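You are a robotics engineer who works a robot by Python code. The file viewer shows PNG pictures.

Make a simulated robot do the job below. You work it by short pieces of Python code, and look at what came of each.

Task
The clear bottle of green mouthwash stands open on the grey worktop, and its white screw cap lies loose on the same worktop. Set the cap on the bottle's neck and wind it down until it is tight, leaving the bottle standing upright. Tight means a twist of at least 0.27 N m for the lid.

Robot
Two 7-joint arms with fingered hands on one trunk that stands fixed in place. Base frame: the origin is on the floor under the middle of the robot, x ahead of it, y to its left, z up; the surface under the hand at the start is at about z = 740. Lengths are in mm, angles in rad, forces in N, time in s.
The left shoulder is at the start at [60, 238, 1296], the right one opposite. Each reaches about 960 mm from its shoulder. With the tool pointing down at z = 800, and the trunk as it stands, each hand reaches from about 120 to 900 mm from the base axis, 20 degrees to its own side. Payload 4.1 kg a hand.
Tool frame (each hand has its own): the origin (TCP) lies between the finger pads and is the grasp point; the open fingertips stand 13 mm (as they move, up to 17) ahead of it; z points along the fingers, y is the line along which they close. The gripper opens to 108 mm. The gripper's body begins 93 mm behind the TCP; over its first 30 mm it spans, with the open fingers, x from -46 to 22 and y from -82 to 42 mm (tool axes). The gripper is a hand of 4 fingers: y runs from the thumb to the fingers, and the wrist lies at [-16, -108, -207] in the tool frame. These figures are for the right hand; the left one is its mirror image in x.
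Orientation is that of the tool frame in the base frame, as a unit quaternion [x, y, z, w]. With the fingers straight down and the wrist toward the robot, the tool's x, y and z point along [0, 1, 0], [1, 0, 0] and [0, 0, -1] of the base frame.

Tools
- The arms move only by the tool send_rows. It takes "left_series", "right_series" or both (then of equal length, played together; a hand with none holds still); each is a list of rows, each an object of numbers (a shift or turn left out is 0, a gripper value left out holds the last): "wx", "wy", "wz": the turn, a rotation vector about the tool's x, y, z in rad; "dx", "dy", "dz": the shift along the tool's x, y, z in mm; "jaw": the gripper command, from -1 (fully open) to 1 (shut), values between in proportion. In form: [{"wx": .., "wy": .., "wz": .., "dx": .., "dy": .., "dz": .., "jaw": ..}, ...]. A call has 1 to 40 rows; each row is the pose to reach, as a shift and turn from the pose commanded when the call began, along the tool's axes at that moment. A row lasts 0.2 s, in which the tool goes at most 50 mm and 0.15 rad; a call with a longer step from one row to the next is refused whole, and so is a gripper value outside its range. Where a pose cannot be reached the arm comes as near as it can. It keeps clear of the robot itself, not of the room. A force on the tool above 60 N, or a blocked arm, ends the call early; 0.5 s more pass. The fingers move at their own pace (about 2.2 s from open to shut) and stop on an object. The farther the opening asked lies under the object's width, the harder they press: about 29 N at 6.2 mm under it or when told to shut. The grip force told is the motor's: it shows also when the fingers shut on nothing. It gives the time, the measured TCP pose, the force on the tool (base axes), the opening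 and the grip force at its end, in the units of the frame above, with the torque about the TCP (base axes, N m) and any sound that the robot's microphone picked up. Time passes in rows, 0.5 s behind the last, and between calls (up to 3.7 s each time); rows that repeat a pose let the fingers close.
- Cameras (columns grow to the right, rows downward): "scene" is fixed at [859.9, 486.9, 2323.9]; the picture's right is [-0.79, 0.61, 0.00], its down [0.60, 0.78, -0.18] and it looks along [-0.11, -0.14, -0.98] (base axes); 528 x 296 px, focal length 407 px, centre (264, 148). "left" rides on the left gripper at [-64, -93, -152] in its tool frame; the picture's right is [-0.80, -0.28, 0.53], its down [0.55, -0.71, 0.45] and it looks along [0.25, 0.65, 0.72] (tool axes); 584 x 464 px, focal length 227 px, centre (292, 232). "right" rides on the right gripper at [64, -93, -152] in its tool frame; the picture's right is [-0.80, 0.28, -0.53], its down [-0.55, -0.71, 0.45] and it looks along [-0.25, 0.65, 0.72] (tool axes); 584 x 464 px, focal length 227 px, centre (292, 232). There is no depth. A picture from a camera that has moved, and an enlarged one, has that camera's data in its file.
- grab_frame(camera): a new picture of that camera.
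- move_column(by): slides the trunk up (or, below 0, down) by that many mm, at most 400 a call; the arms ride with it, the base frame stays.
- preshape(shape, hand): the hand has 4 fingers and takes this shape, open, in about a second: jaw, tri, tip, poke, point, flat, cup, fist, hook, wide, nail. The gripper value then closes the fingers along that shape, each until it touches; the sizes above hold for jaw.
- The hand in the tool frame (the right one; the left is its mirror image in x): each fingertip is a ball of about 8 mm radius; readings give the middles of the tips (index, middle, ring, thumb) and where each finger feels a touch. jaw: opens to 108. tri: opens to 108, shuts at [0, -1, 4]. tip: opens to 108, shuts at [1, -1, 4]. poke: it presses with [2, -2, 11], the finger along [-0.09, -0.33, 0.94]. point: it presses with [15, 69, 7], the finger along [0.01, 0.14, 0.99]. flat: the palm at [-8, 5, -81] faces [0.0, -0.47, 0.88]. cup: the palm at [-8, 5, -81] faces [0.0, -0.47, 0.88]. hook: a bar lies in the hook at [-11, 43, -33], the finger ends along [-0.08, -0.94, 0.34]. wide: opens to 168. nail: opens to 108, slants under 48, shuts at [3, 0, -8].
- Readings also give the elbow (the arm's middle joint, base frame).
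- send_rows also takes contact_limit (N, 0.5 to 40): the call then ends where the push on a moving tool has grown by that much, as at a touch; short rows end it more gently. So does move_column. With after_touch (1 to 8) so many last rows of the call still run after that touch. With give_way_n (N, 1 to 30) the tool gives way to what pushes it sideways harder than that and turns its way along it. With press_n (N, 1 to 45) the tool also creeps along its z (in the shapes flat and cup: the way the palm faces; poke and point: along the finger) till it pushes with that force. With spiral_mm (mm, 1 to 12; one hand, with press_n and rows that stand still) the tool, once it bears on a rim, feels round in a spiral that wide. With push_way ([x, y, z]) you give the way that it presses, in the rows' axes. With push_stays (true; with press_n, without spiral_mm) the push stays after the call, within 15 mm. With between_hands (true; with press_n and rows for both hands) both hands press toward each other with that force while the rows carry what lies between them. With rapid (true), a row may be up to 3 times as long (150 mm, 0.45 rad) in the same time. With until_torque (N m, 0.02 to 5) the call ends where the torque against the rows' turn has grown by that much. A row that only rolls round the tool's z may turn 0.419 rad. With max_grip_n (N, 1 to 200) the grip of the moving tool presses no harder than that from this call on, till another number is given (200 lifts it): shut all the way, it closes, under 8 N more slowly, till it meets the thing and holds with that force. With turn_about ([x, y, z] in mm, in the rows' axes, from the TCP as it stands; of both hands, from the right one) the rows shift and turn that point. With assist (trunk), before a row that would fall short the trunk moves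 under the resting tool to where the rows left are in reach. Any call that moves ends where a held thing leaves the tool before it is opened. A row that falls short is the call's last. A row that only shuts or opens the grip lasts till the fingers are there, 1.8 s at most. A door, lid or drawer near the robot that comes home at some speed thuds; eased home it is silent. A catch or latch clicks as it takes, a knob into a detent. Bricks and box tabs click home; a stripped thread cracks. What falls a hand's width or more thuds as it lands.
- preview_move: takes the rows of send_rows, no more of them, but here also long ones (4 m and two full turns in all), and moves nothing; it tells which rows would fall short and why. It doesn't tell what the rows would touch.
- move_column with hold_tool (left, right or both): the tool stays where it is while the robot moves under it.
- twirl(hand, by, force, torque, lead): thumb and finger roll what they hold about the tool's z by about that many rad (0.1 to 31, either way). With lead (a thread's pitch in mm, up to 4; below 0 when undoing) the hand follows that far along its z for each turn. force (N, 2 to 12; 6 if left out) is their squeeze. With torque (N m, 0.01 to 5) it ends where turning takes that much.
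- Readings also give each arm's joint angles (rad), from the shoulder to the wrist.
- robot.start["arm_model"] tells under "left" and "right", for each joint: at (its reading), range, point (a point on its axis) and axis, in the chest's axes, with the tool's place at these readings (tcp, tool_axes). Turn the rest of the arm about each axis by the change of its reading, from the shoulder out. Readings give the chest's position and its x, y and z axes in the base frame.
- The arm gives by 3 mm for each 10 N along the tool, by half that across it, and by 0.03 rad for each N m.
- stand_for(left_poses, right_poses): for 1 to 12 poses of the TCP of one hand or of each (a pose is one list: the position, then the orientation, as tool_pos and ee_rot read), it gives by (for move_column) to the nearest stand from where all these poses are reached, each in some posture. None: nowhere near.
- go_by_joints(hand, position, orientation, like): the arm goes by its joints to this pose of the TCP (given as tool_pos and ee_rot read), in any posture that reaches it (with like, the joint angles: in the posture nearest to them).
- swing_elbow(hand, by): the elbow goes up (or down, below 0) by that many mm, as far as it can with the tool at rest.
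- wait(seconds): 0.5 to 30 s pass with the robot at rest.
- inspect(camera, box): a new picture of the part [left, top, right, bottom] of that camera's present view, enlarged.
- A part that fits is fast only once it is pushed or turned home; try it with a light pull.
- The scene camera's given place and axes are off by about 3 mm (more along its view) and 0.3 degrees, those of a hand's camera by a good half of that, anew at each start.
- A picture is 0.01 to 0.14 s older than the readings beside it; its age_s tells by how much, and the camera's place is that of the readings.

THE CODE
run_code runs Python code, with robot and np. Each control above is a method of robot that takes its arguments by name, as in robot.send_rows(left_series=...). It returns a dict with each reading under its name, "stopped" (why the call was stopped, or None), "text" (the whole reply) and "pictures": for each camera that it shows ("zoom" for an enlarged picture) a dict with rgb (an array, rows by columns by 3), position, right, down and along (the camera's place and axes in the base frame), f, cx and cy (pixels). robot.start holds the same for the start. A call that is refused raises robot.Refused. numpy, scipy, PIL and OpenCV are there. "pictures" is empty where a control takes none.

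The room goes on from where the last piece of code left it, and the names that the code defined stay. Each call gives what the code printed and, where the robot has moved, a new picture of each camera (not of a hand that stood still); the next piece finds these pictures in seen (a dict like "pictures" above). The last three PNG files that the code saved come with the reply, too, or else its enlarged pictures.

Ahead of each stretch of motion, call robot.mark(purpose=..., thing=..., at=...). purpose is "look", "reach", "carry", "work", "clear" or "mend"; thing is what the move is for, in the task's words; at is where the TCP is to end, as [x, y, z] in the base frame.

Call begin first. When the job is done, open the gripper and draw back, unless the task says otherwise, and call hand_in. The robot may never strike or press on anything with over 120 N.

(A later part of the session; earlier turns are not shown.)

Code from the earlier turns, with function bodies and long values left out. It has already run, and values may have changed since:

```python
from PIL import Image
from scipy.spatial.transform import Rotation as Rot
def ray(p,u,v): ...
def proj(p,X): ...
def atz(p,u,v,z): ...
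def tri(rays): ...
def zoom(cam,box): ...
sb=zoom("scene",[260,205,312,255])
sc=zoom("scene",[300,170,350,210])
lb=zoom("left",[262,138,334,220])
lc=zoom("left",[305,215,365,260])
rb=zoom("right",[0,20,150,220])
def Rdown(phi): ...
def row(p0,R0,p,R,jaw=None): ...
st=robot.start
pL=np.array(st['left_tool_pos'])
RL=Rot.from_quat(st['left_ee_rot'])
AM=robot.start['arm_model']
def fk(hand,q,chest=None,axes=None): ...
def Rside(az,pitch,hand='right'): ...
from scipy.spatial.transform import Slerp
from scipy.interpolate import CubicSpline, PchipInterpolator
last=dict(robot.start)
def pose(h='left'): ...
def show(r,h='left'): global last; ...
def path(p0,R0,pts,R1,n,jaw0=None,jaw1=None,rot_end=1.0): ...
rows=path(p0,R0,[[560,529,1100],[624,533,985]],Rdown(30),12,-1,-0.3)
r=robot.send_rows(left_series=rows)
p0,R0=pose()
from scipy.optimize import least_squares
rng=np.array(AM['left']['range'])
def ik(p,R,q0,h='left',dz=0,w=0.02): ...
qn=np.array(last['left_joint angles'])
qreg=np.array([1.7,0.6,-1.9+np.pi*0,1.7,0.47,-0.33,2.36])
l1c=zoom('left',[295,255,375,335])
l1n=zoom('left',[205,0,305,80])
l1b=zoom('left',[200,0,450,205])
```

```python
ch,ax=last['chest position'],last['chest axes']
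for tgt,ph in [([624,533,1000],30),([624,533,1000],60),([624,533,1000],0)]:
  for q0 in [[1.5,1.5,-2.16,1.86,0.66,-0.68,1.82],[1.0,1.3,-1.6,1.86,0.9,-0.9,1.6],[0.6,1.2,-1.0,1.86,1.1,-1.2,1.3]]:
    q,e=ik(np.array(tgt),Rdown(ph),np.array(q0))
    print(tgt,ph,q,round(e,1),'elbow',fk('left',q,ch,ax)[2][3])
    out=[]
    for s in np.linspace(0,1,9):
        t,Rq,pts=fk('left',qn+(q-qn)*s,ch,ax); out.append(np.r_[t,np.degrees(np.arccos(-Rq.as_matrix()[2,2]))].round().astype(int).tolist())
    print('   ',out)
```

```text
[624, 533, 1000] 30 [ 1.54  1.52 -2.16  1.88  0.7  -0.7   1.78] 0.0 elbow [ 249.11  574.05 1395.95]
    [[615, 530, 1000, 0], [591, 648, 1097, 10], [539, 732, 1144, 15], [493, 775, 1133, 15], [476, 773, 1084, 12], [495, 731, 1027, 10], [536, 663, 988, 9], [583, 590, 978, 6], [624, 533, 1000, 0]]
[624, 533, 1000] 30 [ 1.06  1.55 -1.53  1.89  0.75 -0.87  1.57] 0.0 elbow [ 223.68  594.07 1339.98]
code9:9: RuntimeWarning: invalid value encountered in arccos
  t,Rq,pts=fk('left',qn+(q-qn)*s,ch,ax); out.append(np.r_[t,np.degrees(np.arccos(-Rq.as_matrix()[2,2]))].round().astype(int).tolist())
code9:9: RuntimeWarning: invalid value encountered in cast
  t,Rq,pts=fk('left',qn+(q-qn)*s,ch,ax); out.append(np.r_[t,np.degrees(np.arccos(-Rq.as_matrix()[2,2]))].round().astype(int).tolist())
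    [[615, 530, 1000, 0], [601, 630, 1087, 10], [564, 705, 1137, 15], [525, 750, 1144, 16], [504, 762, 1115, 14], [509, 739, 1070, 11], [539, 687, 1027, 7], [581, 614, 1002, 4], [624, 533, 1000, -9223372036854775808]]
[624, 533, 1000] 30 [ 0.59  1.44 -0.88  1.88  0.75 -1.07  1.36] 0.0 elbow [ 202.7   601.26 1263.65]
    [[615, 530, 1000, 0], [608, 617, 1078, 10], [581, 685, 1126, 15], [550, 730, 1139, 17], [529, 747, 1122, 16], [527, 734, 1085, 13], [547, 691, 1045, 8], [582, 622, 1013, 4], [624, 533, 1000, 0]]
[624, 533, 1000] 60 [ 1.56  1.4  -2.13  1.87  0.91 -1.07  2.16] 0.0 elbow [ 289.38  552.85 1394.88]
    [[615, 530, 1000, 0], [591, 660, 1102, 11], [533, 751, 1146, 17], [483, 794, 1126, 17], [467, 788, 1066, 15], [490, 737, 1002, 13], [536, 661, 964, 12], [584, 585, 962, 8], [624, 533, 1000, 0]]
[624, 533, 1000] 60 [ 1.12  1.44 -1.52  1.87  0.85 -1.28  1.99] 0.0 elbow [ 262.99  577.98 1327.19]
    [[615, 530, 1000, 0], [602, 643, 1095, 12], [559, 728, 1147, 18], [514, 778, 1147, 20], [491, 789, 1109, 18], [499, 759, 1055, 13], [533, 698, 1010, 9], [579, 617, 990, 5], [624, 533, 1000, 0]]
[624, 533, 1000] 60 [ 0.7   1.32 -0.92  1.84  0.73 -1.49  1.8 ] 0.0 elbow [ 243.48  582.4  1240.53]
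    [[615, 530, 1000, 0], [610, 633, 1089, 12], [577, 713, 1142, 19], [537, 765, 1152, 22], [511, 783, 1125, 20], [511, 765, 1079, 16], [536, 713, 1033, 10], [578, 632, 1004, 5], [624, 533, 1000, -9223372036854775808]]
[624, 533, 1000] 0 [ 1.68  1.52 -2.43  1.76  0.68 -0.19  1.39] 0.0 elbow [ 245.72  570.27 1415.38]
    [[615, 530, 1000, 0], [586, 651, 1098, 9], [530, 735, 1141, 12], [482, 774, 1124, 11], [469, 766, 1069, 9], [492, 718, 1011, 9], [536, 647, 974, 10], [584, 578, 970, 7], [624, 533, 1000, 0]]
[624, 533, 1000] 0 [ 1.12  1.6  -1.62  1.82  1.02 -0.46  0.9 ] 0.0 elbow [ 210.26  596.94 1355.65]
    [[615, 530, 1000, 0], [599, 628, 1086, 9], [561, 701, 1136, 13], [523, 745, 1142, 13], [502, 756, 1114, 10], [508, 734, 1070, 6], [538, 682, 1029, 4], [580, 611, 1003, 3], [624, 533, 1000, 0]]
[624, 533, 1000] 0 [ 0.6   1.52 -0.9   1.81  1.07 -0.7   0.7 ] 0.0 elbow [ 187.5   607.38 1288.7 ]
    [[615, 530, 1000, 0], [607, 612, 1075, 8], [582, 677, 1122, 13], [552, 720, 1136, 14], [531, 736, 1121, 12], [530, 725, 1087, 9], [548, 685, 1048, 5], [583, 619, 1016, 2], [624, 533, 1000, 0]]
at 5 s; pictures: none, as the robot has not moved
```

```python
import cv2
def circ(c,r,n=360):
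    a=np.linspace(0,2*np.pi,n); return np.c_[c[0]+r*np.cos(a),c[1]+r*np.sin(a),np.full(n,c[2])]
def projN(p,X):
    d=X-p['position']; w=d@p['along']; return np.c_[p['cx']+p['f']*(d@p['right'])/w,p['cy']+p['f']*(d@p['down'])/w]
def rimres(p,pts,c,r):
    return [np.linalg.norm(atz(p,u,v,c[2])[:2]-c[:2])-r for u,v in pts]
T1=[(155,235),(160,200),(178,163),(210,135),(258,123),(290,129),(160,270),(175,300),(190,317)]
B1=[(375,190),(400,220),(408,260),(400,300),(380,330),(350,355),(310,365),(275,360)]
T0=[(187,258),(195,227),(215,203),(240,189),(265,186),(290,194),(192,280),(205,300)]
B0=[(345,250),(354,275),(350,300),(335,328),(310,346),(280,354),(255,349)]
def res(x):
    ct=np.array([x[0],x[1],x[2]]);cb=np.array([x[0],x[1],x[3]])
    return np.r_[rimres(l1c,T1,ct,x[4]),rimres(l1c,B1,cb,x[5]),0.5*np.array(rimres(lc,T0,ct,x[4])),0.5*np.array(rimres(lc,B0,cb,x[5]))]
s=least_squares(res,[624,533,931,903,18,19]);print(s.x,np.abs(s.fun).max())
print('cap',tri([ray(l1c,252,228),ray(lc,248,246)]),tri([ray(l1c,252,228),ray(sc,280,143)]))
print('funnel',tri([ray(l1b,470,222),ray(lb,439,167)]),tri([ray(l1b,470,222),ray(sb,124,5)]),tri([ray(l1b,470,222),ray(rb,91,343)]))
# collar centre: mean of its two ends
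print('collar',tri([ray(l1n,300,272),ray(lb,156,156)]),tri([ray(l1n,300,272),ray(sb,285,133)]))
def overlay(p,circles,name,scale=1):
    im=p['rgb'].copy(); im=cv2.resize(im,None,fx=scale,fy=scale,interpolation=cv2.INTER_CUBIC)
    for c,r,col in circles:
        P=projN(p,circ(c,r,60))*scale
        for u,v in P: cv2.circle(im,(int(round(u)),int(round(v))),1,col,-1)
    if name: Image.fromarray(im).save(name)
    return im
N=[([811,547,1118],14,(255,0,0)),([811,547,1090],19,(0,255,0))]
a=overlay(l1n,N,None);b=overlay(lb,N,None);Image.fromarray(np.hstack([a,b])).save('o1.png');overlay(sb,N,'o2.png',2)
```

```text
[619.29 530.66 938.5  911.1   18.15  18.65] 0.41362642361329094
cap (array([618.94, 530.08, 938.93]), [np.float64(0.6423241262893323), np.float64(0.6423241262892057)]) (array([622.58, 535.63, 924.76]), [np.float64(0.7802026556527776), np.float64(0.7802026556529507)])
funnel (array([828.63, 440.95, 968.05]), [np.float64(0.3864143009929401), np.float64(0.38641430099303375)]) (array([834.43, 442.81, 964.16]), [np.float64(1.9502026048769898), np.float64(1.950202604876976)]) (array([826.21, 439.93, 969.13]), [np.float64(0.905998011588449), np.float64(0.905998011588388)])
collar (array([ 805.23,  544.72, 1092.94]), [np.float64(0.03374357591088191), np.float64(0.033743575910973135)]) (array([ 811.75,  548.3 , 1091.39]), [np.float64(0.3671248340300127), np.float64(0.36712483402993284)])
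at 5 s; pictures: o1.png, o2.png
```

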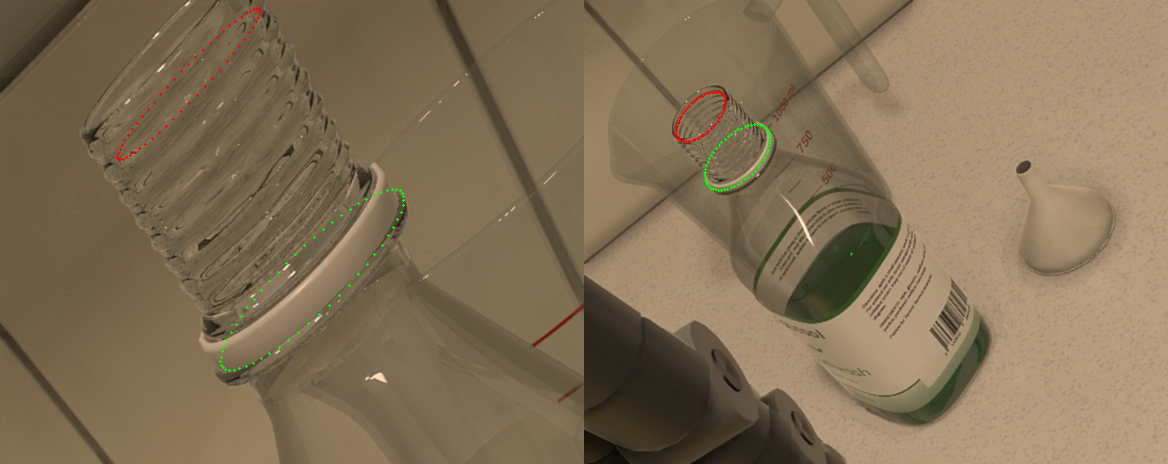

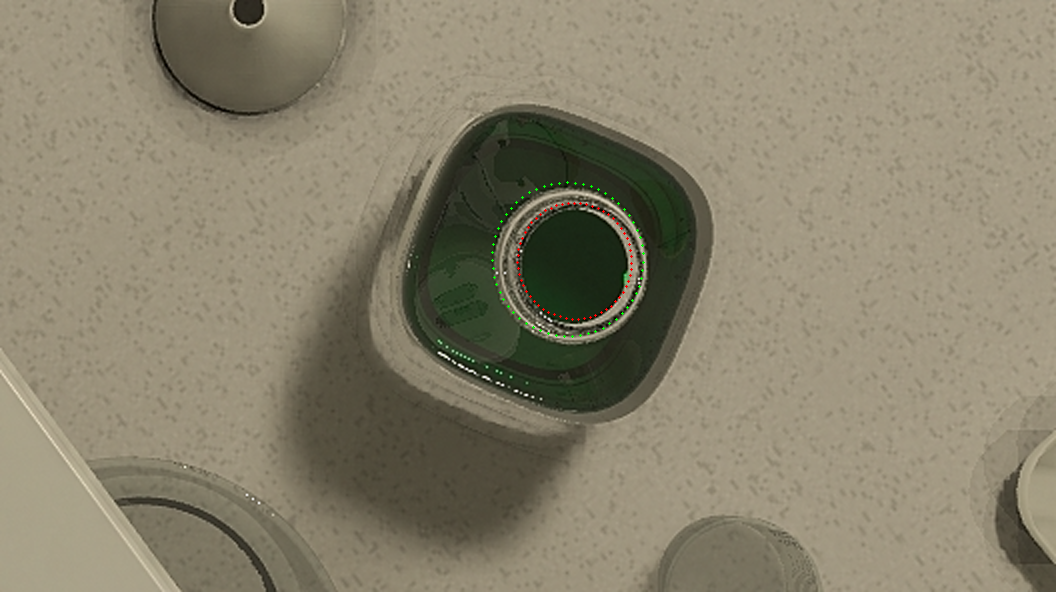

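```python
tgt=np.array([619.3,530.7,995])
q,e=ik(tgt,Rdown(45),np.array([1.05,1.5,-1.5,1.88,0.8,-1.05,1.75]));print(q,e)
robot.mark(purpose="mend",thing="white screw cap",at=tgt.tolist())
try:
    r=robot.go_by_joints(hand="left",position=tgt.tolist(),orientation=Rdown(45).as_quat().tolist(),like=q.tolist()); show(r)
except robot.Refused as ex:
    print('refused',ex)
```

```text
[ 1.05  1.5  -1.5   1.91  0.76 -1.09  1.8 ] 3.4512814782157513e-07
t 9.5 stopped None
left pos [619.4, 531.1, 995.7] phi 45.1 z [0.004, -0.006, -1.0] F [0.1, -0.5, -0.4] T [-0.02, 0.04, 0.03] open 69.3 grip 0.1
 tips [[-9.6, 43.2, 3.9], [9.0, 42.7, 3.8], [25.7, -7.4, -59.4], [5.3, -43.2, 2.3]] q [0.984, 1.501, -1.403, 1.923, 0.756, -1.119, 1.787] elbow [231.4, 593.4, 1322.7]
  []
at 10 s; pictures: scene, left
```

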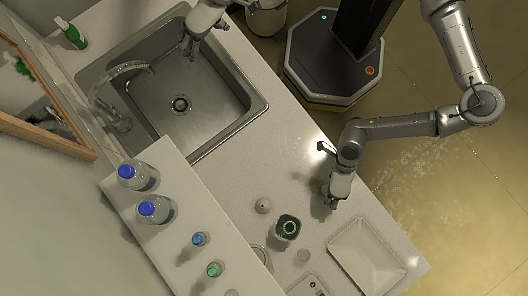

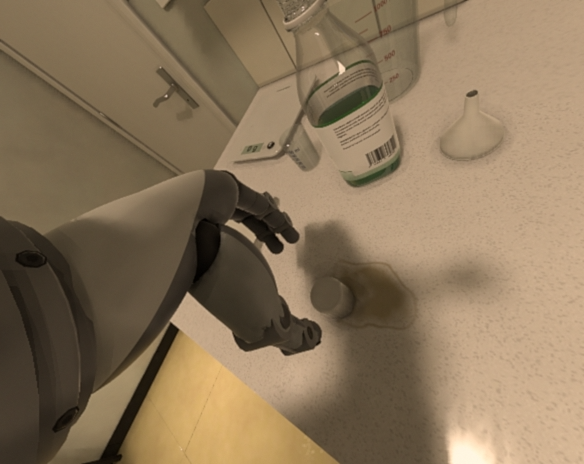

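```python
L2=seen['left']
l2c=zoom('left',[295,255,375,335]); l2b=zoom('left',[270,0,520,205])
overlay(l2c,[([619.3,530.7,938.5],18.15,(255,0,0)),([619.3,530.7,911.1],18.65,(0,255,0))],'o1.png')
Image.fromarray(l2b['rgb']).save('o2.png')
p0,R0=pose()
print(robot.preview_move(left_series=[row(p0,R0,[619.3,530.7,929],Rdown(45)),row(p0,R0,[650,533,1100],Rdown(55)),row(p0,R0,[740,540,1165],Rdown(65)),row(p0,R0,[806,545,1160],Rdown(75)),row(p0,R0,[806,545,1115],Rdown(75)),row(p0,R0,[806,545,1115],Rdown(30)),row(p0,R0,[806,545,1115],Rdown(-15)),row(p0,R0,[806,545,1115],Rdown(75))])['text'])
```

```text
5.80 times; it has an f, cx and cy of its own {'position': array([ 599.2,  420.7, 1148.3]), 'right': array([ 0.37, -0.77, -0.53]), 'down': array([-0.89, -0.12, -0.45]), 'along': array([ 0.28,  0.63, -0.72]), 'f': 1316.4, 'cx': 42.6, 'cy': -133.4, 'age_s': 0.017} (464, 584, 3)
2.26 times; it has an f, cx and cy of its own {'position': array([ 599.2,  420.7, 1148.3]), 'right': array([ 0.37, -0.77, -0.53]), 'down': array([-0.89, -0.12, -0.45]), 'along': array([ 0.28,  0.63, -0.72]), 'f': 513.7, 'cx': 58.9, 'cy': 525.1, 'age_s': 0.017} (464, 584, 3)
every row is in reach
left fingertips at the last pose, as now bent (base frame): [[826.0, 583.0, 1110.0], [809.0, 587.0, 1110.0], [779.0, 543.0, 1173.0], [790.0, 503.0, 1110.0]]
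at 10 s; pictures: scene, o1.png, o2.png
```

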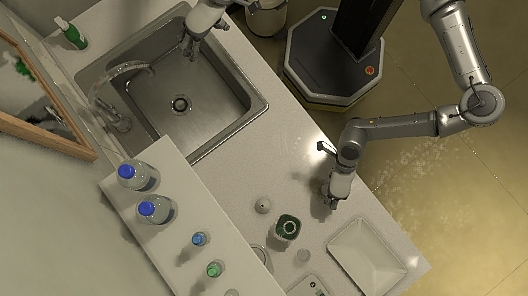

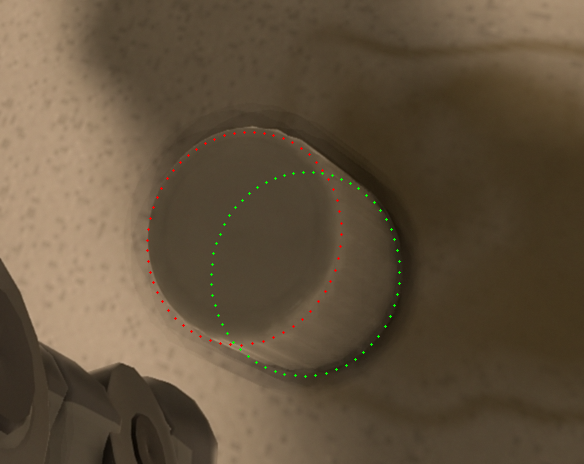

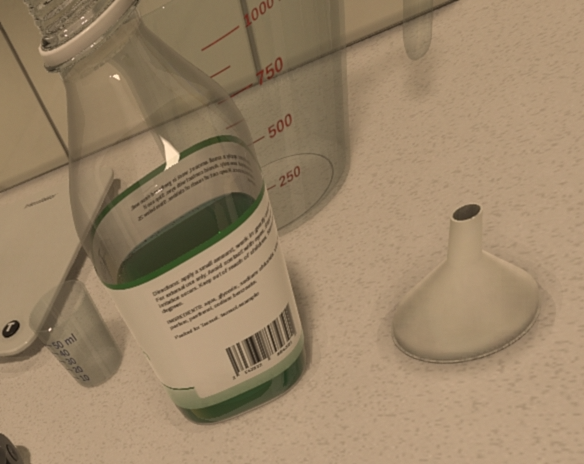

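```python
p0,R0=pose()
G=[619.5,530.6,930]
robot.mark(purpose="reach",thing="white screw cap",at=G)
rows=path(p0,R0,[G],Rdown(45),5,-0.3,0.0)
rows+= [dict(rows[-1],jaw=1.0)]
r=robot.send_rows(left_series=rows); show(r)
print(r['text'])
```

```text
max step 17.2 0.002
t 12.4 stopped None
left pos [618.2, 531.5, 930.3] phi 45.2 z [-0.002, 0.005, -1.0] F [-0.7, -0.2, 0.4] T [-0.03, -0.02, -0.01] open 31.1 grip 28.9
 tips [[-8.8, 20.3, 4.3], [9.9, 18.6, 4.1], [27.4, -6.9, -60.5], [2.0, -25.0, 1.7]] q [0.92, 1.421, -1.463, 1.843, 0.641, -1.059, 1.869] elbow [245.2, 587.2, 1286.5]
  ['left_touch: [[-9.6, 16.2, 4.1], [6.4, 13.9, 4.2], -, [1.3, -19.5, 3.6]]', "left joints allow a turn about the tool's z of: [0.873, -1.92]"]
t: 12.4
left_tool_pos: [618.2, 531.5, 930.3]
left_ee_rot: [0.381, 0.924, 0.002, -0.002]
left_contact_force: [-0.7, -0.2, 0.4]
left_torque: [-0.03, -0.02, -0.01]
left_opening: 31.1
left_finger_force: 28.9
left_shape: tri
left_fingertips: [[-8.8, 20.3, 4.3], [9.9, 18.6, 4.1], [27.4, -6.9, -60.5], [2.0, -25.0, 1.7]]
left_touch: [[-9.6, 16.2, 4.1], [6.4, 13.9, 4.2], -, [1.3, -19.5, 3.6]]
left_joint angles: [0.92, 1.421, -1.463, 1.843, 0.641, -1.059, 1.869]
left_elbow: [245.2, 587.2, 1286.5]
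right_tool_pos: [690.6, 30.5, 1329.4]
right_ee_rot: [0.707, 0.707, -0.001, -0.001]
right_contact_force: [0.3, 0.4, -0.2]
right_torque: [0.01, -0.01, 0.03]
right_opening: 107.6
right_finger_force: 0.0
right_shape: jaw
right_fingertips: [[9.4, 60.4, 4.2], [-10.4, 62.5, 4.4], [-27.2, 61.9, -1.2], [-7.4, -60.5, 2.5]]
right_joint angles: [1.848, 0.609, -1.107, 1.222, -1.876, 1.569, -2.161]
right_elbow: [441.3, -280.9, 1456.5]
left joints allow a turn about the tool's z of: [0.873, -1.92]
trunk travel left (down, up): [-800.0, 140.0]
chest position: [5.4, 0.9, 1291.4]
chest axes: [[1.0, 0.0, -0.0044], [0.0, 1.0, -0.0019], [0.0044, 0.0019, 1.0]]
at 12 s; pictures: scene, left
```

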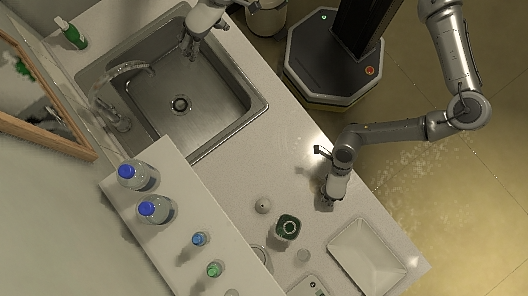

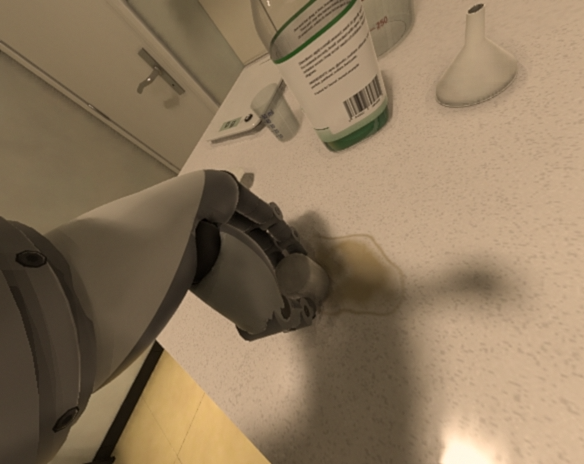

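```python
l3c=zoom('left',[262,235,352,325])
def tool_circ(c,r,tilt=(0,0),n=60,h='left',pz=None):
    p,R=pose(h) if pz is None else pz; a=np.linspace(0,2*np.pi,n)
    P=np.c_[r*np.cos(a),r*np.sin(a),np.zeros(n)]; P=Rot.from_rotvec([tilt[0],tilt[1],0]).apply(P)+c
    return p+R.apply(P)
def draw(p,curves,name,gain=1.0):
    im=np.clip(p['rgb'].astype(float)*gain,0,255).astype(np.uint8); im=cv2.resize(im,None,fx=2,fy=2,interpolation=cv2.INTER_CUBIC)
    for P,col in curves:
        for u,v in projN(p,P)*2: cv2.circle(im,(int(round(u)),int(round(v))),1,col,-1)
    Image.fromarray(im).save(name)
tp=np.array([[-9.6,16.2],[6.4,13.9],[1.3,-19.5]])
s=least_squares(lambda x:np.linalg.norm(tp-x[:2],axis=1)-x[2],[0,0,18]);print(s.x)
cx_,cy_=s.x[:2]
p,R=pose();print('orig cap in tool',R.inv().apply(np.array([619.5,530.6,938.5])-p))
draw(l3c,[(tool_circ([cx_,cy_,-8.2],18.15),(255,0,0)),(tool_circ([cx_,cy_,19.2],18.65),(0,255,0))],'o1.png',1.8)
```

```text
5.15 times; it has an f, cx and cy of its own {'position': array([ 599.9,  420.1, 1081.1]), 'right': array([ 0.36, -0.76, -0.54]), 'down': array([-0.89, -0.11, -0.45]), 'along': array([ 0.28,  0.64, -0.72]), 'f': 1170.1, 'cx': 214.7, 'cy': -15.5, 'age_s': 0.03} (464, 584, 3)
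[-3.99 -1.6  18.66]
orig cap in tool [-1.51  0.3  -8.21]
at 12 s; pictures: o1.png
```

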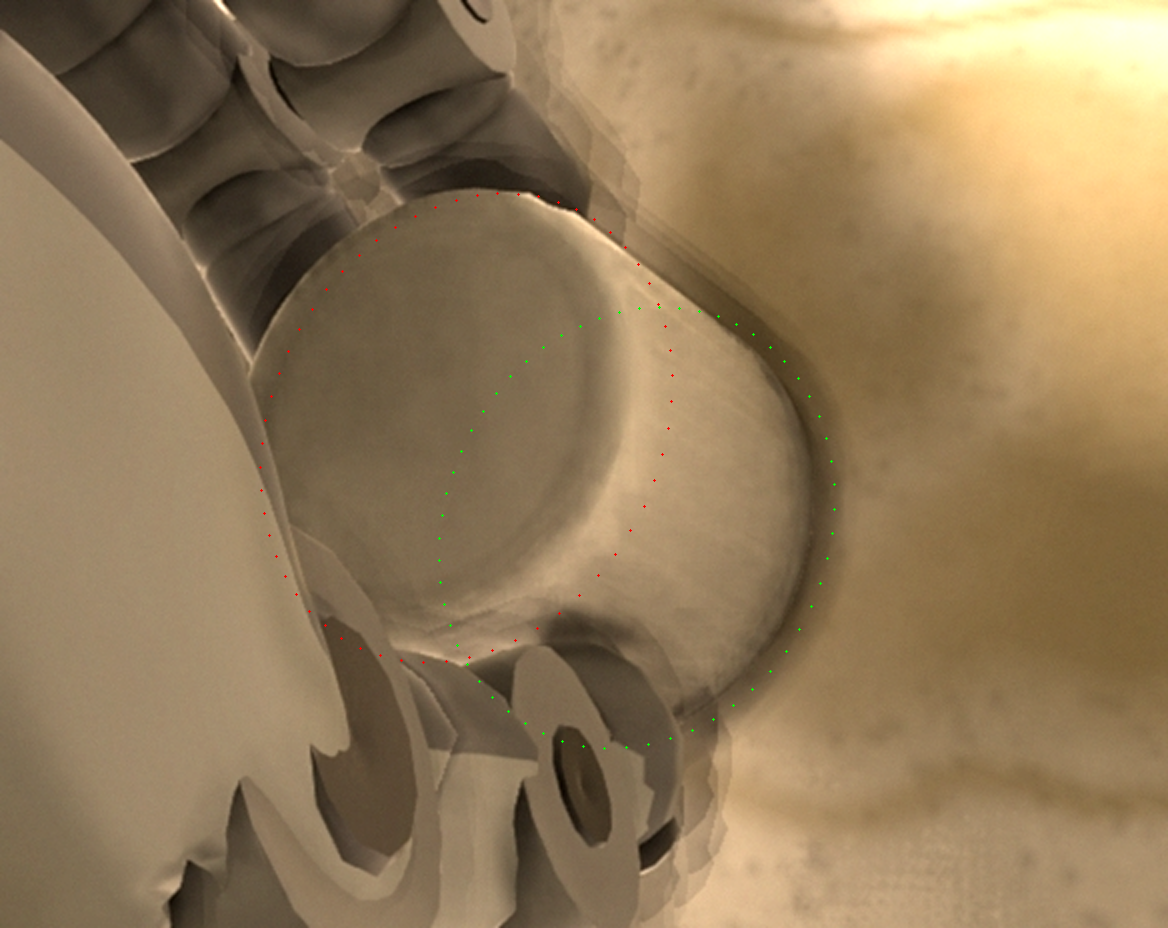

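```python
capc=np.array([-2.3,-0.7,0.])
p0,R0=pose()
Rn=Rdown(75)
T=np.array([805.5,544.8,1172])-Rn.apply(capc)
robot.mark(purpose="carry",thing="white screw cap",at=[806,545,1130])
rows=path(p0,R0,[[626,532,1010],[690,537,1150],T],Rn,14)
pv=robot.preview_move(left_series=rows)['text'];print(pv)
if pv.startswith('every row'):
    r=robot.send_rows(left_series=rows); show(r); print(r['left_touch'])
    L4=seen['left']; l4=zoom('left',[272,225,382,335])
```

```text
max step 37.1 0.049
every row is in reach
left fingertips at the last pose, as now bent (base frame): [[819.0, 562.0, 1167.0], [800.0, 565.0, 1167.0], [777.0, 544.0, 1232.0], [796.0, 520.0, 1169.0]]
t 16.5 stopped None
left pos [805.3, 542.4, 1171.5] phi 74.6 z [-0.004, 0.003, -1.0] F [0.5, -0.4, 0.3] T [0.05, 0.02, -0.03] open 23.2 grip 29.0
 tips [[-11.0, 19.4, 5.1], [11.0, 16.7, 4.0], [27.0, -4.0, -71.0], [2.8, -24.1, 2.9]] q [1.44, 0.951, -1.332, 0.913, 1.033, -1.548, 1.566] elbow [413.6, 442.3, 1343.5]
  ['left_touch: [[-9.4, 16.0, 4.9], [6.7, 13.5, 3.0], -, [0.9, -19.3, 2.7]]', "left joints allow a turn about the tool's z of: [1.745, -0.175]"]
[[-9.4, 16.0, 4.9], [6.7, 13.5, 3.0], None, [0.9, -19.3, 2.7]]
4.22 times; it has an f, cx and cy of its own {'position': array([ 841.7,  436.2, 1321.8]), 'right': array([ 0.69, -0.48, -0.53]), 'down': array([-0.72, -0.53, -0.45]), 'along': array([-0.07,  0.69, -0.72]), 'f': 957.4, 'cx': 144.4, 'cy': 29.5, 'age_s': 0.032} (464, 584, 3)
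at 16 s; pictures: scene, left, 060_zoom.png
```

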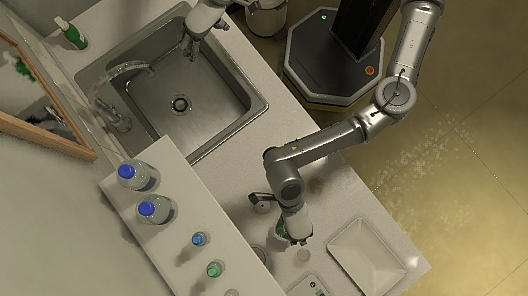

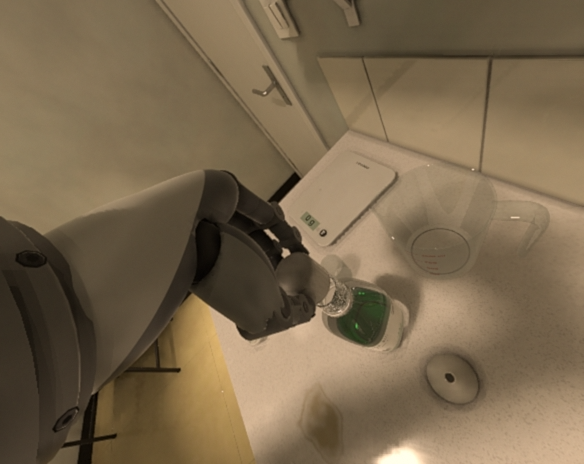

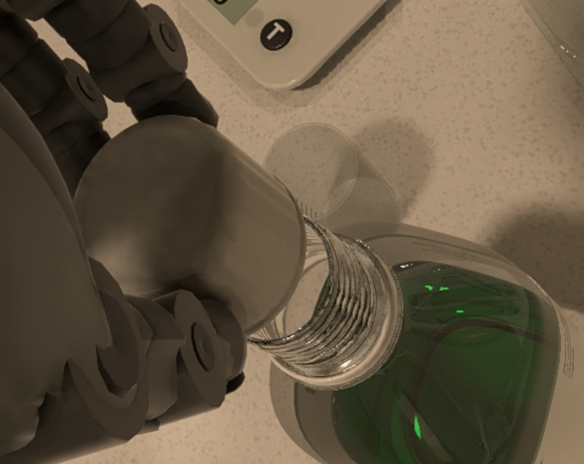

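```python
l4c=zoom('left',[262,235,352,325]); l4n=zoom('left',[305,268,365,328])
draw(l4c,[(tool_circ([-2.3,-0.7,-8.2],18.15),(255,0,0)),(tool_circ([-2.3,-0.7,19.2],18.65),(0,255,0))],'o1.png',2.0)
draw(l4n,[(circ([805.5,544.8,1122],14,60),(255,0,0)),(circ([805.5,544.8,1092],18.5,60),(0,255,0))],'o2.png',1.3)
draw(l1n,[(circ([805.5,544.8,1122],14,60),(255,0,0)),(circ([805.5,544.8,1092],18.5,60),(0,255,0))],'o3.png',1.3)
```

```text
5.15 times; it has an f, cx and cy of its own {'position': array([ 841.7,  436.2, 1321.8]), 'right': array([ 0.69, -0.48, -0.53]), 'down': array([-0.72, -0.53, -0.45]), 'along': array([-0.07,  0.69, -0.72]), 'f': 1170.1, 'cx': 214.7, 'cy': -15.5, 'age_s': 0.032} (464, 584, 3)
7.73 times; it has an f, cx and cy of its own {'position': array([ 841.7,  436.2, 1321.8]), 'right': array([ 0.69, -0.48, -0.53]), 'down': array([-0.72, -0.53, -0.45]), 'along': array([-0.07,  0.69, -0.72]), 'f': 1755.2, 'cx': -40.5, 'cy': -278.4, 'age_s': 0.032} (464, 584, 3)
at 16 s; pictures: o1.png, o2.png, o3.png
```

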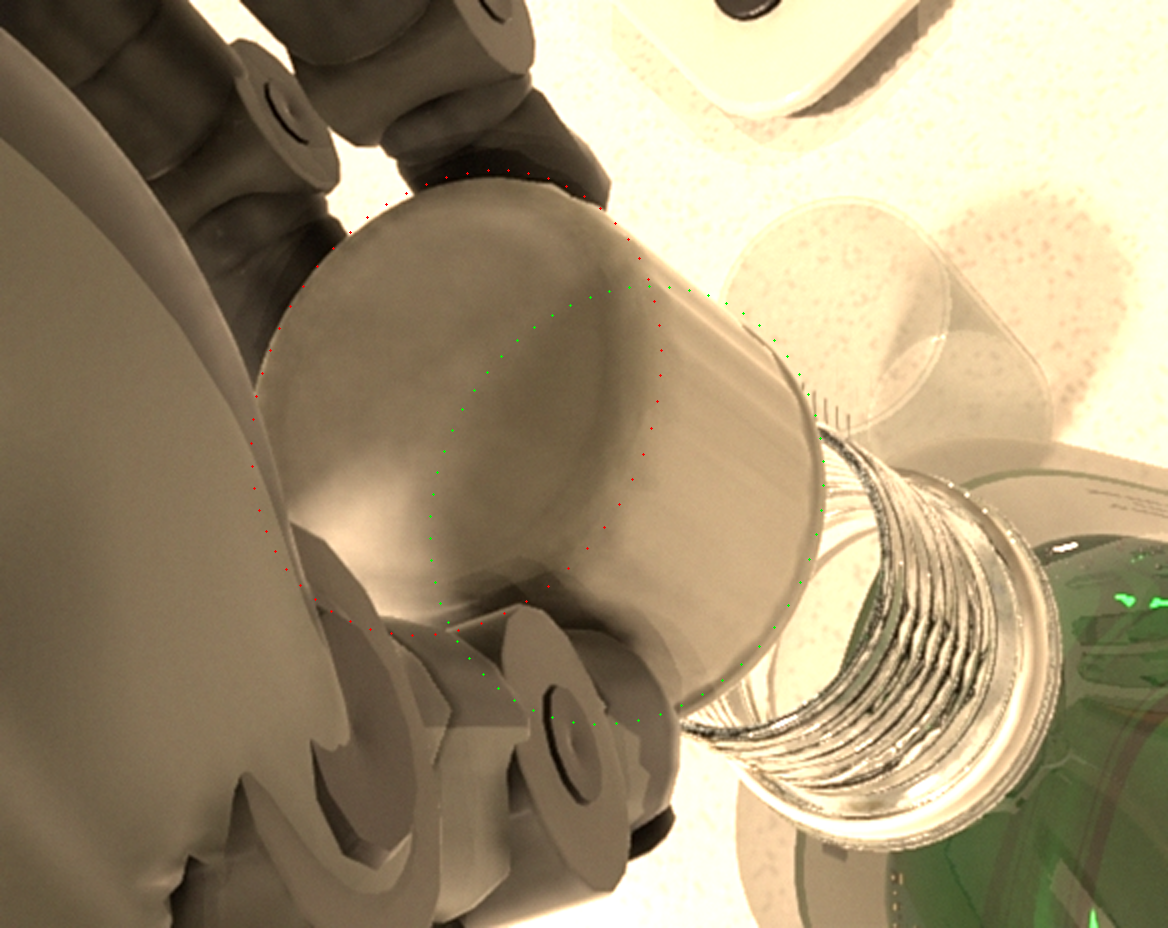

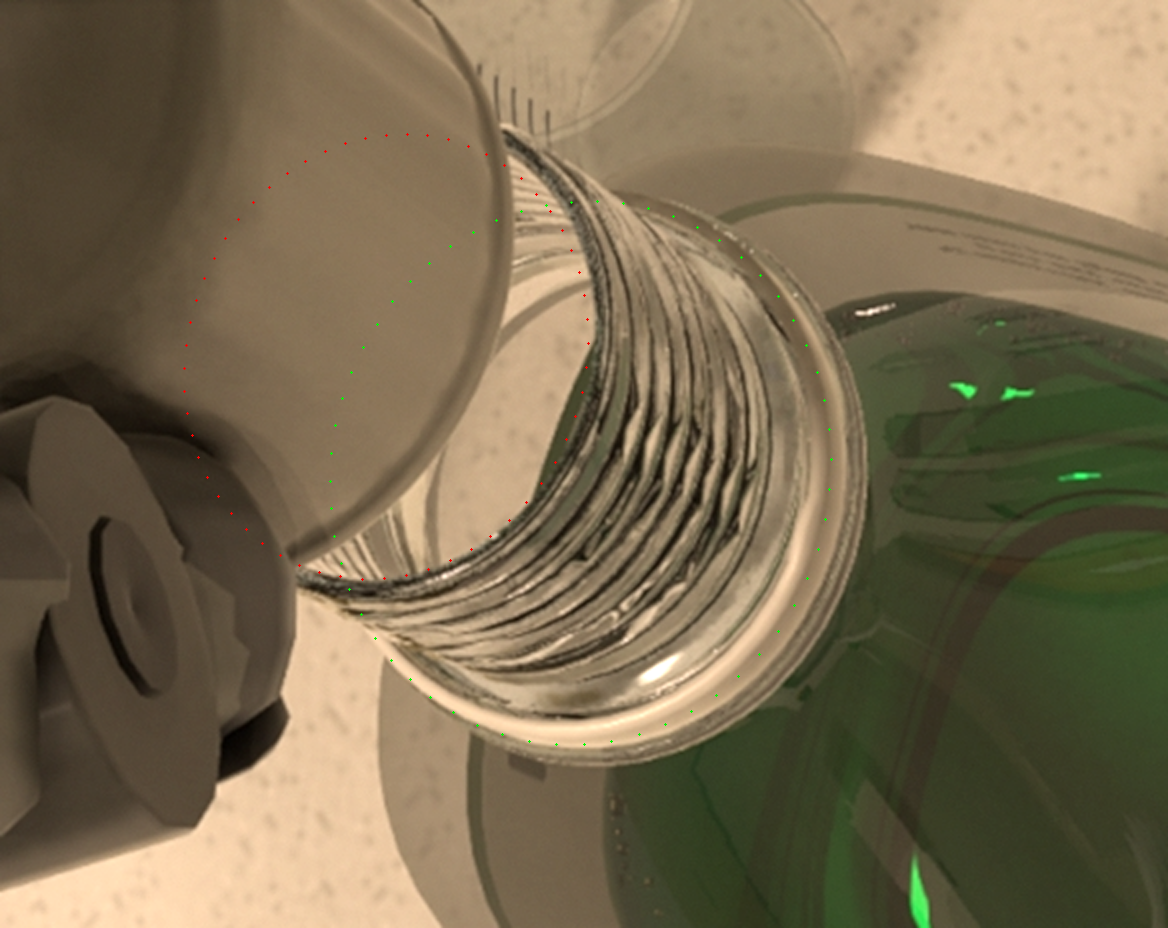

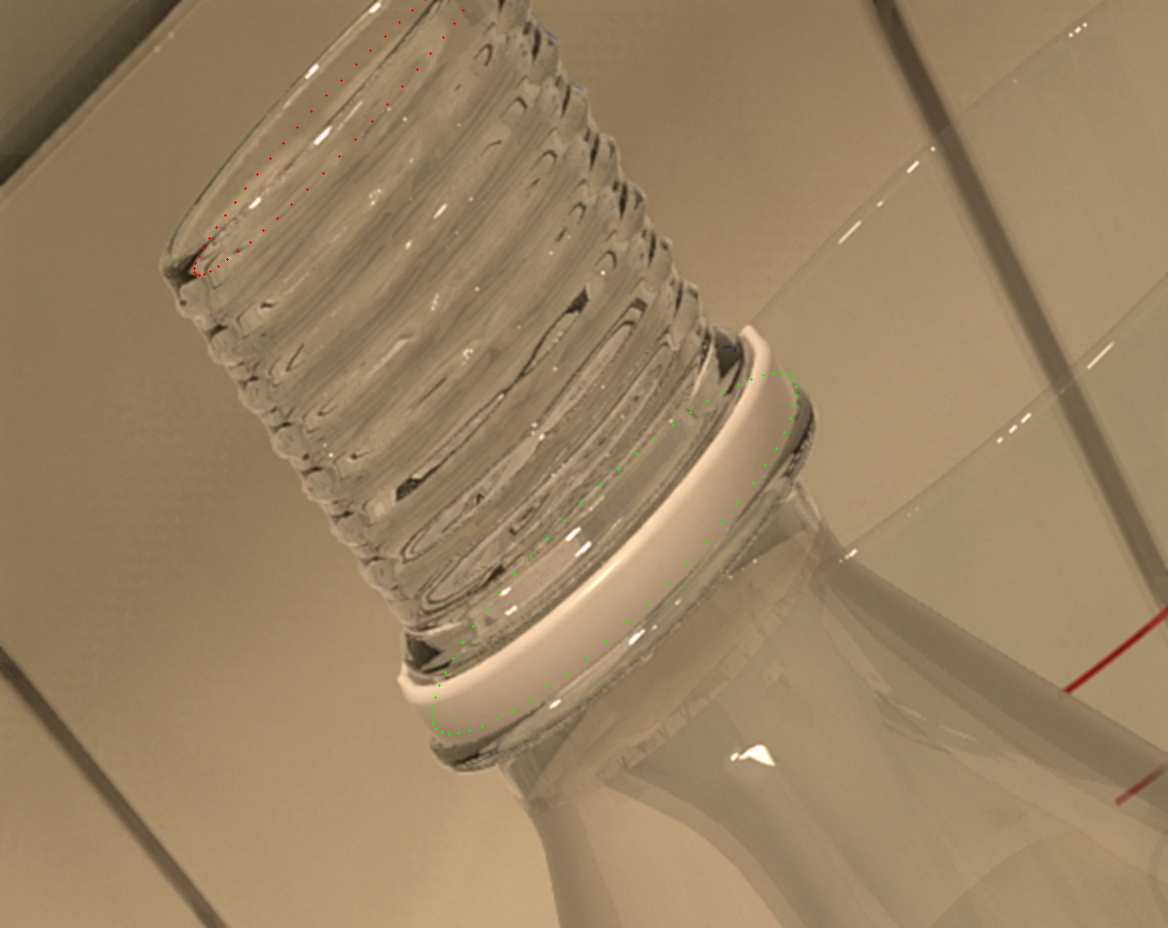

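```python
def imres(p,pts,P):
    Q=projN(p,P); out=[]
    cen=Q.mean(0); 
    for q in np.array(pts,float):
        A=Q[:-1];B=Q[1:];d=B-A;t=np.clip(((q-A)*d).sum(1)/(d*d).sum(1),0,1);D=np.linalg.norm(A+d*t[:,None]-q,axis=1);i=D.argmin()
        sg=1 if cv2.pointPolygonTest(Q.astype(np.float32),tuple(map(float,q)),False)<0 else -1
        out.append(sg*D[i])
    dist=(P.mean(0)-p['position'])@p['along']
    return np.array(out)*dist/p['f']
h=lambda L:np.array(L)/2
F4=h([(650,195),(720,220),(790,272),(840,345),(866,440),(860,530),(830,610),(790,675),(730,728),(660,758),(590,766),(520,755)])
R4=h([(505,125),(550,150),(590,215),(612,300),(612,380),(590,455),(545,520),(480,570),(410,595),(350,595),(305,582)])
F1=h([(440,757),(460,772),(500,765),(560,722),(640,650),(720,570),(790,490),(815,440),(812,405)])
R1=h([(162,268),(170,238),(200,190),(260,122),(320,57),(370,5)])
def res(x):
    return np.r_[imres(l4n,F4,circ([x[0],x[1],x[3]],x[5])),imres(l4n,R4,circ([x[0],x[1],x[2]],x[4])),imres(l1n,F1,circ([x[0],x[1],x[3]],x[5])),imres(l1n,R1,circ([x[0],x[1],x[2]],x[4]))]
s=least_squares(res,[805.5,544.8,1123,1090,15,19.5],diff_step=1e-5);print('neck',s.x,np.abs(s.fun).max()); NK=s.x.copy()
CT=h([(257,390),(275,335),(305,283),(345,236),(415,195),(470,180),(520,179),(560,186),(600,207),(400,622),(445,628)])
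CB=h([(745,325),(780,360),(808,410),(824,470),(820,540),(800,598),(770,645),(725,688),(685,712)])
def resc(x,free):
    t=x[3:5] if free else (0,0); Rt=Rot.from_rotvec([t[0],t[1],0]); c=np.array([x[0],x[1],x[2]])
    return np.r_[imres(l4c,CT,tool_circ(c+Rt.apply([0,0,-27.4]),18.15,t,360)),imres(l4c,CB,tool_circ(c,18.65,t,360)),(x[2]-19.2)*0.3]
s=least_squares(resc,[-2.3,-0.7,19.2],args=(False,),diff_step=1e-3);print('cap',s.x,np.abs(s.fun).max())
s=least_squares(resc,[-2.3,-0.7,19.2,0.01,0.01],args=(True,),diff_step=1e-3);print('cap',s.x.round(3).tolist(),np.abs(s.fun).max())
# same fit for the cap as it stood gripped on the worktop
CT3=h([(250,372),(285,300),(330,250),(400,203),(470,188),(530,194),(575,212),(400,650),(465,663)])
CB3=h([(750,350),(785,395),(808,460),(810,520),(795,590),(765,650),(720,695),(690,712)])
pz3=(np.array([618.2,531.5,930.3]),Rot.from_quat([0.381,0.924,0.002,-0.002]))
def resc3(x):
    t=x[3:5]; Rt=Rot.from_rotvec([t[0],t[1],0]); c=np.array([x[0],x[1],x[2]])
    return np.r_[imres(l3c,CT3,tool_circ(c+Rt.apply([0,0,-27.4]),18.15,t,360,pz=pz3)),imres(l3c,CB3,tool_circ(c,18.65,t,360,pz=pz3)),(x[2]-19.2)*0.3]
s=least_squares(resc3,[-2.3,-0.7,19.2,0.01,0.01],diff_step=1e-3);print('cap on table',s.x.round(3).tolist(),np.abs(s.fun).max())
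p,R=pose();print('neck in tool',R.inv().apply(NK[:3]-p))
```

```text
neck [ 805.95  544.74 1123.55 1089.99   15.94   19.74] 1.1697836904366095
cap [-2.15 -0.93 19.37] 1.2490832189390766
cap [-1.899, -1.999, 18.957, 0.051, 0.014] 0.572412398630496
cap on table [-2.517, -0.924, 17.14, -0.037, 0.052] 0.7162949243875292
neck in tool [-0.21  2.36 47.96]
at 16 s; pictures: none, as the robot has not moved
```

```python
def enh(p):
    g=cv2.cvtColor(p['rgb'],cv2.COLOR_RGB2GRAY).astype(np.float32)
    g=np.log(g+5); g=cv2.resize(g,None,fx=2,fy=2,interpolation=cv2.INTER_CUBIC); g=cv2.GaussianBlur(g,(0,0),2)
    m=np.hypot(cv2.Sobel(g,cv2.CV_32F,1,0),cv2.Sobel(g,cv2.CV_32F,0,1)); return np.clip(m/0.12,0,1)*255
a=enh(l3c);b=enh(l4c)
Image.fromarray(np.dstack([a,b,b]).astype(np.uint8)).save('o1.png')
```

```text
at 16 s; pictures: o1.png
```

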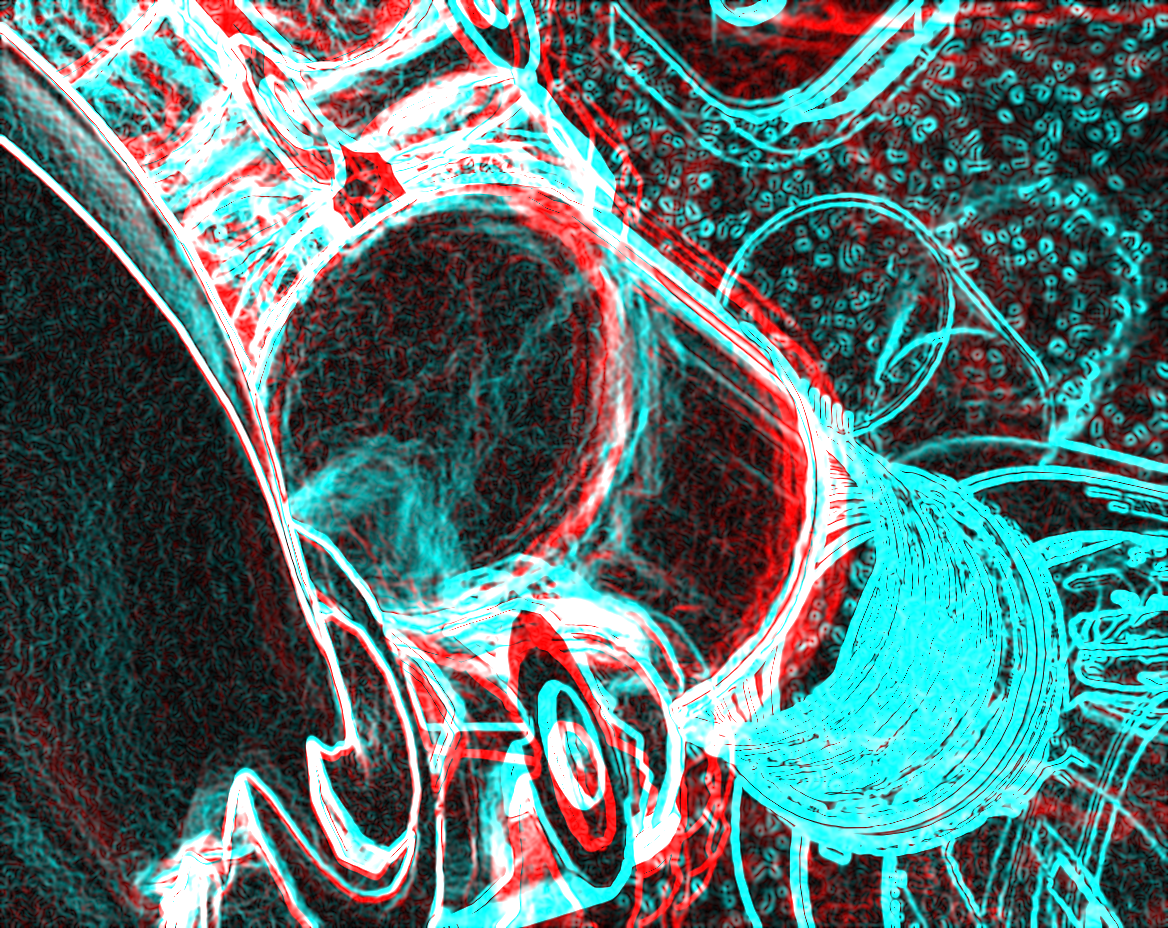

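```python
capb=np.array([-2.15,-1.1,19.3])
p0,R0=pose()
T=np.array([NK[0],NK[1],NK[2]+4])-Rn.apply(capb)
rows=path(p0,R0,[T],Rn,3)
r=robot.send_rows(left_series=rows); show(r)
p,R=pose();print('neck in tool',R.inv().apply(NK[:3]-p))
l5=zoom('left',[272,240,362,330])
draw(l5,[(tool_circ(capb,18.65),(0,255,0)),(tool_circ(capb-[0,0,27.4],18.15),(0,255,0)),(circ([NK[0],NK[1],NK[3]],NK[5],60),(255,0,0)),(circ(NK[:3],NK[4],60),(255,0,0))],'o1.png',1.5)
```

```text
max step 10.7 0.004
t 18.3 stopped None
left pos [802.7, 548.3, 1147.8] phi 75.1 z [0.001, -0.004, -1.0] F [-0.3, 0.6, -0.5] T [-0.02, 0.02, 0.0] open 25.9 grip 20.8
 tips [[-9.9, 20.9, 5.0], [9.9, 18.9, 3.2], [27.0, -4.0, -71.0], [1.9, -25.2, 3.1]] q [1.396, 0.958, -1.321, 0.93, 1.021, -1.524, 1.595] elbow [410.7, 452.6, 1328.9]
  ['left_touch: [[-9.6, 15.5, 4.6], [5.9, 14.1, 4.7], -, [1.0, -19.3, 2.4]]', "left joints allow a turn about the tool's z of: [1.745, -0.175]"]
neck in tool [-3.99 -2.51 24.27]
5.15 times; it has an f, cx and cy of its own {'position': array([ 839. ,  441.9, 1297.6]), 'right': array([ 0.7 , -0.48, -0.53]), 'down': array([-0.71, -0.54, -0.45]), 'along': array([-0.07,  0.69, -0.72]), 'f': 1170.1, 'cx': 163.1, 'cy': -41.2, 'age_s': 0.024} (464, 584, 3)
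at 18 s; pictures: scene, left, o1.png
```

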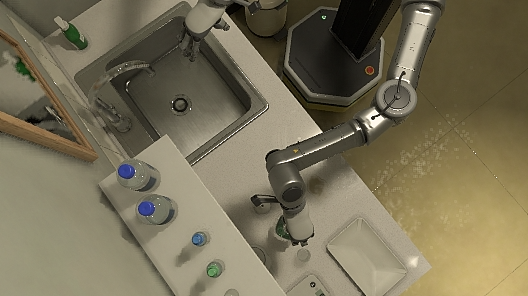

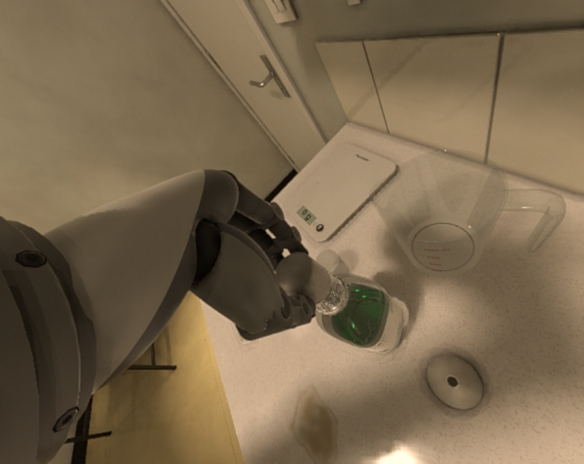

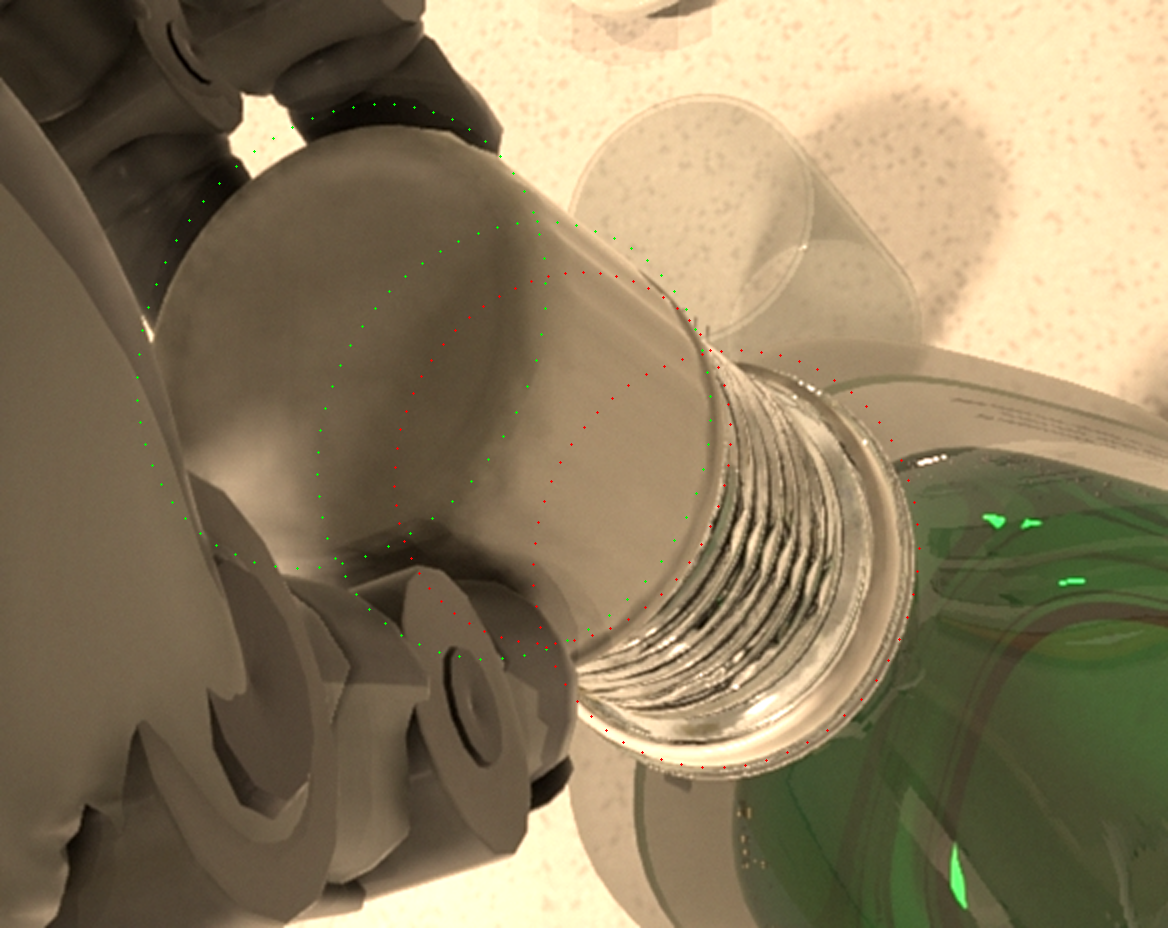

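```python
CT5=h([(155,340),(172,290),(205,232),(250,180),(305,145),(350,129),(400,125),(450,132),(497,154)])
CB5=h([(642,270),(680,305),(710,360),(723,420),(720,480),(700,545),(665,595),(620,632),(578,657)])
F5=h([(745,364),(800,377),(850,412),(890,465),(913,530),(912,600),(892,665),(850,725),(790,765),(720,780),(660,770)])
def resc(x,free,zb):
    t=x[3:5] if free else (0,0); Rt=Rot.from_rotvec([t[0],t[1],0]); c=np.array([x[0],x[1],x[2]])
    return np.r_[imres(l5,CT5,tool_circ(c+Rt.apply([0,0,-27.4]),17.7,t,360)),imres(l5,CB5,tool_circ(c,18.3,t,360)),(x[2]-zb)*3]
p,R=pose()
for zb in [19.3,20.5]:
    s=least_squares(resc,[-2.3,-0.7,19.2],args=(False,zb),diff_step=1e-3);print('cap',s.x,np.abs(s.fun).max())
s=least_squares(resc,[-2.3,-0.7,19.2,0.01,0.01],args=(True,19.5),diff_step=1e-3);print('cap',s.x.round(3).tolist(),np.abs(s.fun).max())
s=least_squares(lambda x:imres(l5,F5,circ([x[0],x[1],NK[3]],x[2])),[806,545,19.7],diff_step=1e-5);print('flange',s.x,np.abs(s.fun).max())
print('neck in tool',R.inv().apply(np.array([s.x[0],s.x[1],NK[2]])-p))
s=least_squares(lambda x:imres(l4n,F4,circ([x[0],x[1],NK[3]],x[2])),[806,545,19.7],diff_step=1e-5);print('flange prev view',s.x,np.abs(s.fun).max())
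for i in range(3):
    g=robot.grab_frame(camera='left'); print({k:g[k] for k in g if k.startswith('left_tool') or k.startswith('left_ee')},g['pictures']['left']['position'])
```

```text
cap [-2.8  -3.11 19.26] 0.48826407205316147
cap [-2.49 -2.42 20.43] 0.6343701512549258
cap [-2.589, -3.354, 19.463, 0.029, 0.009] 0.48531957962235217
flange [804.99 543.75  19.5 ] 0.2424987022149605
neck in tool [-3.32 -3.72 24.27]
flange prev view [805.98 544.38  19.58] 0.1826623551100447
{} [ 839.   441.9 1297.6]
{} [ 839.   441.9 1297.6]
{} [ 839.   441.9 1297.6]
at 18 s; pictures: none, as the robot has not moved
```

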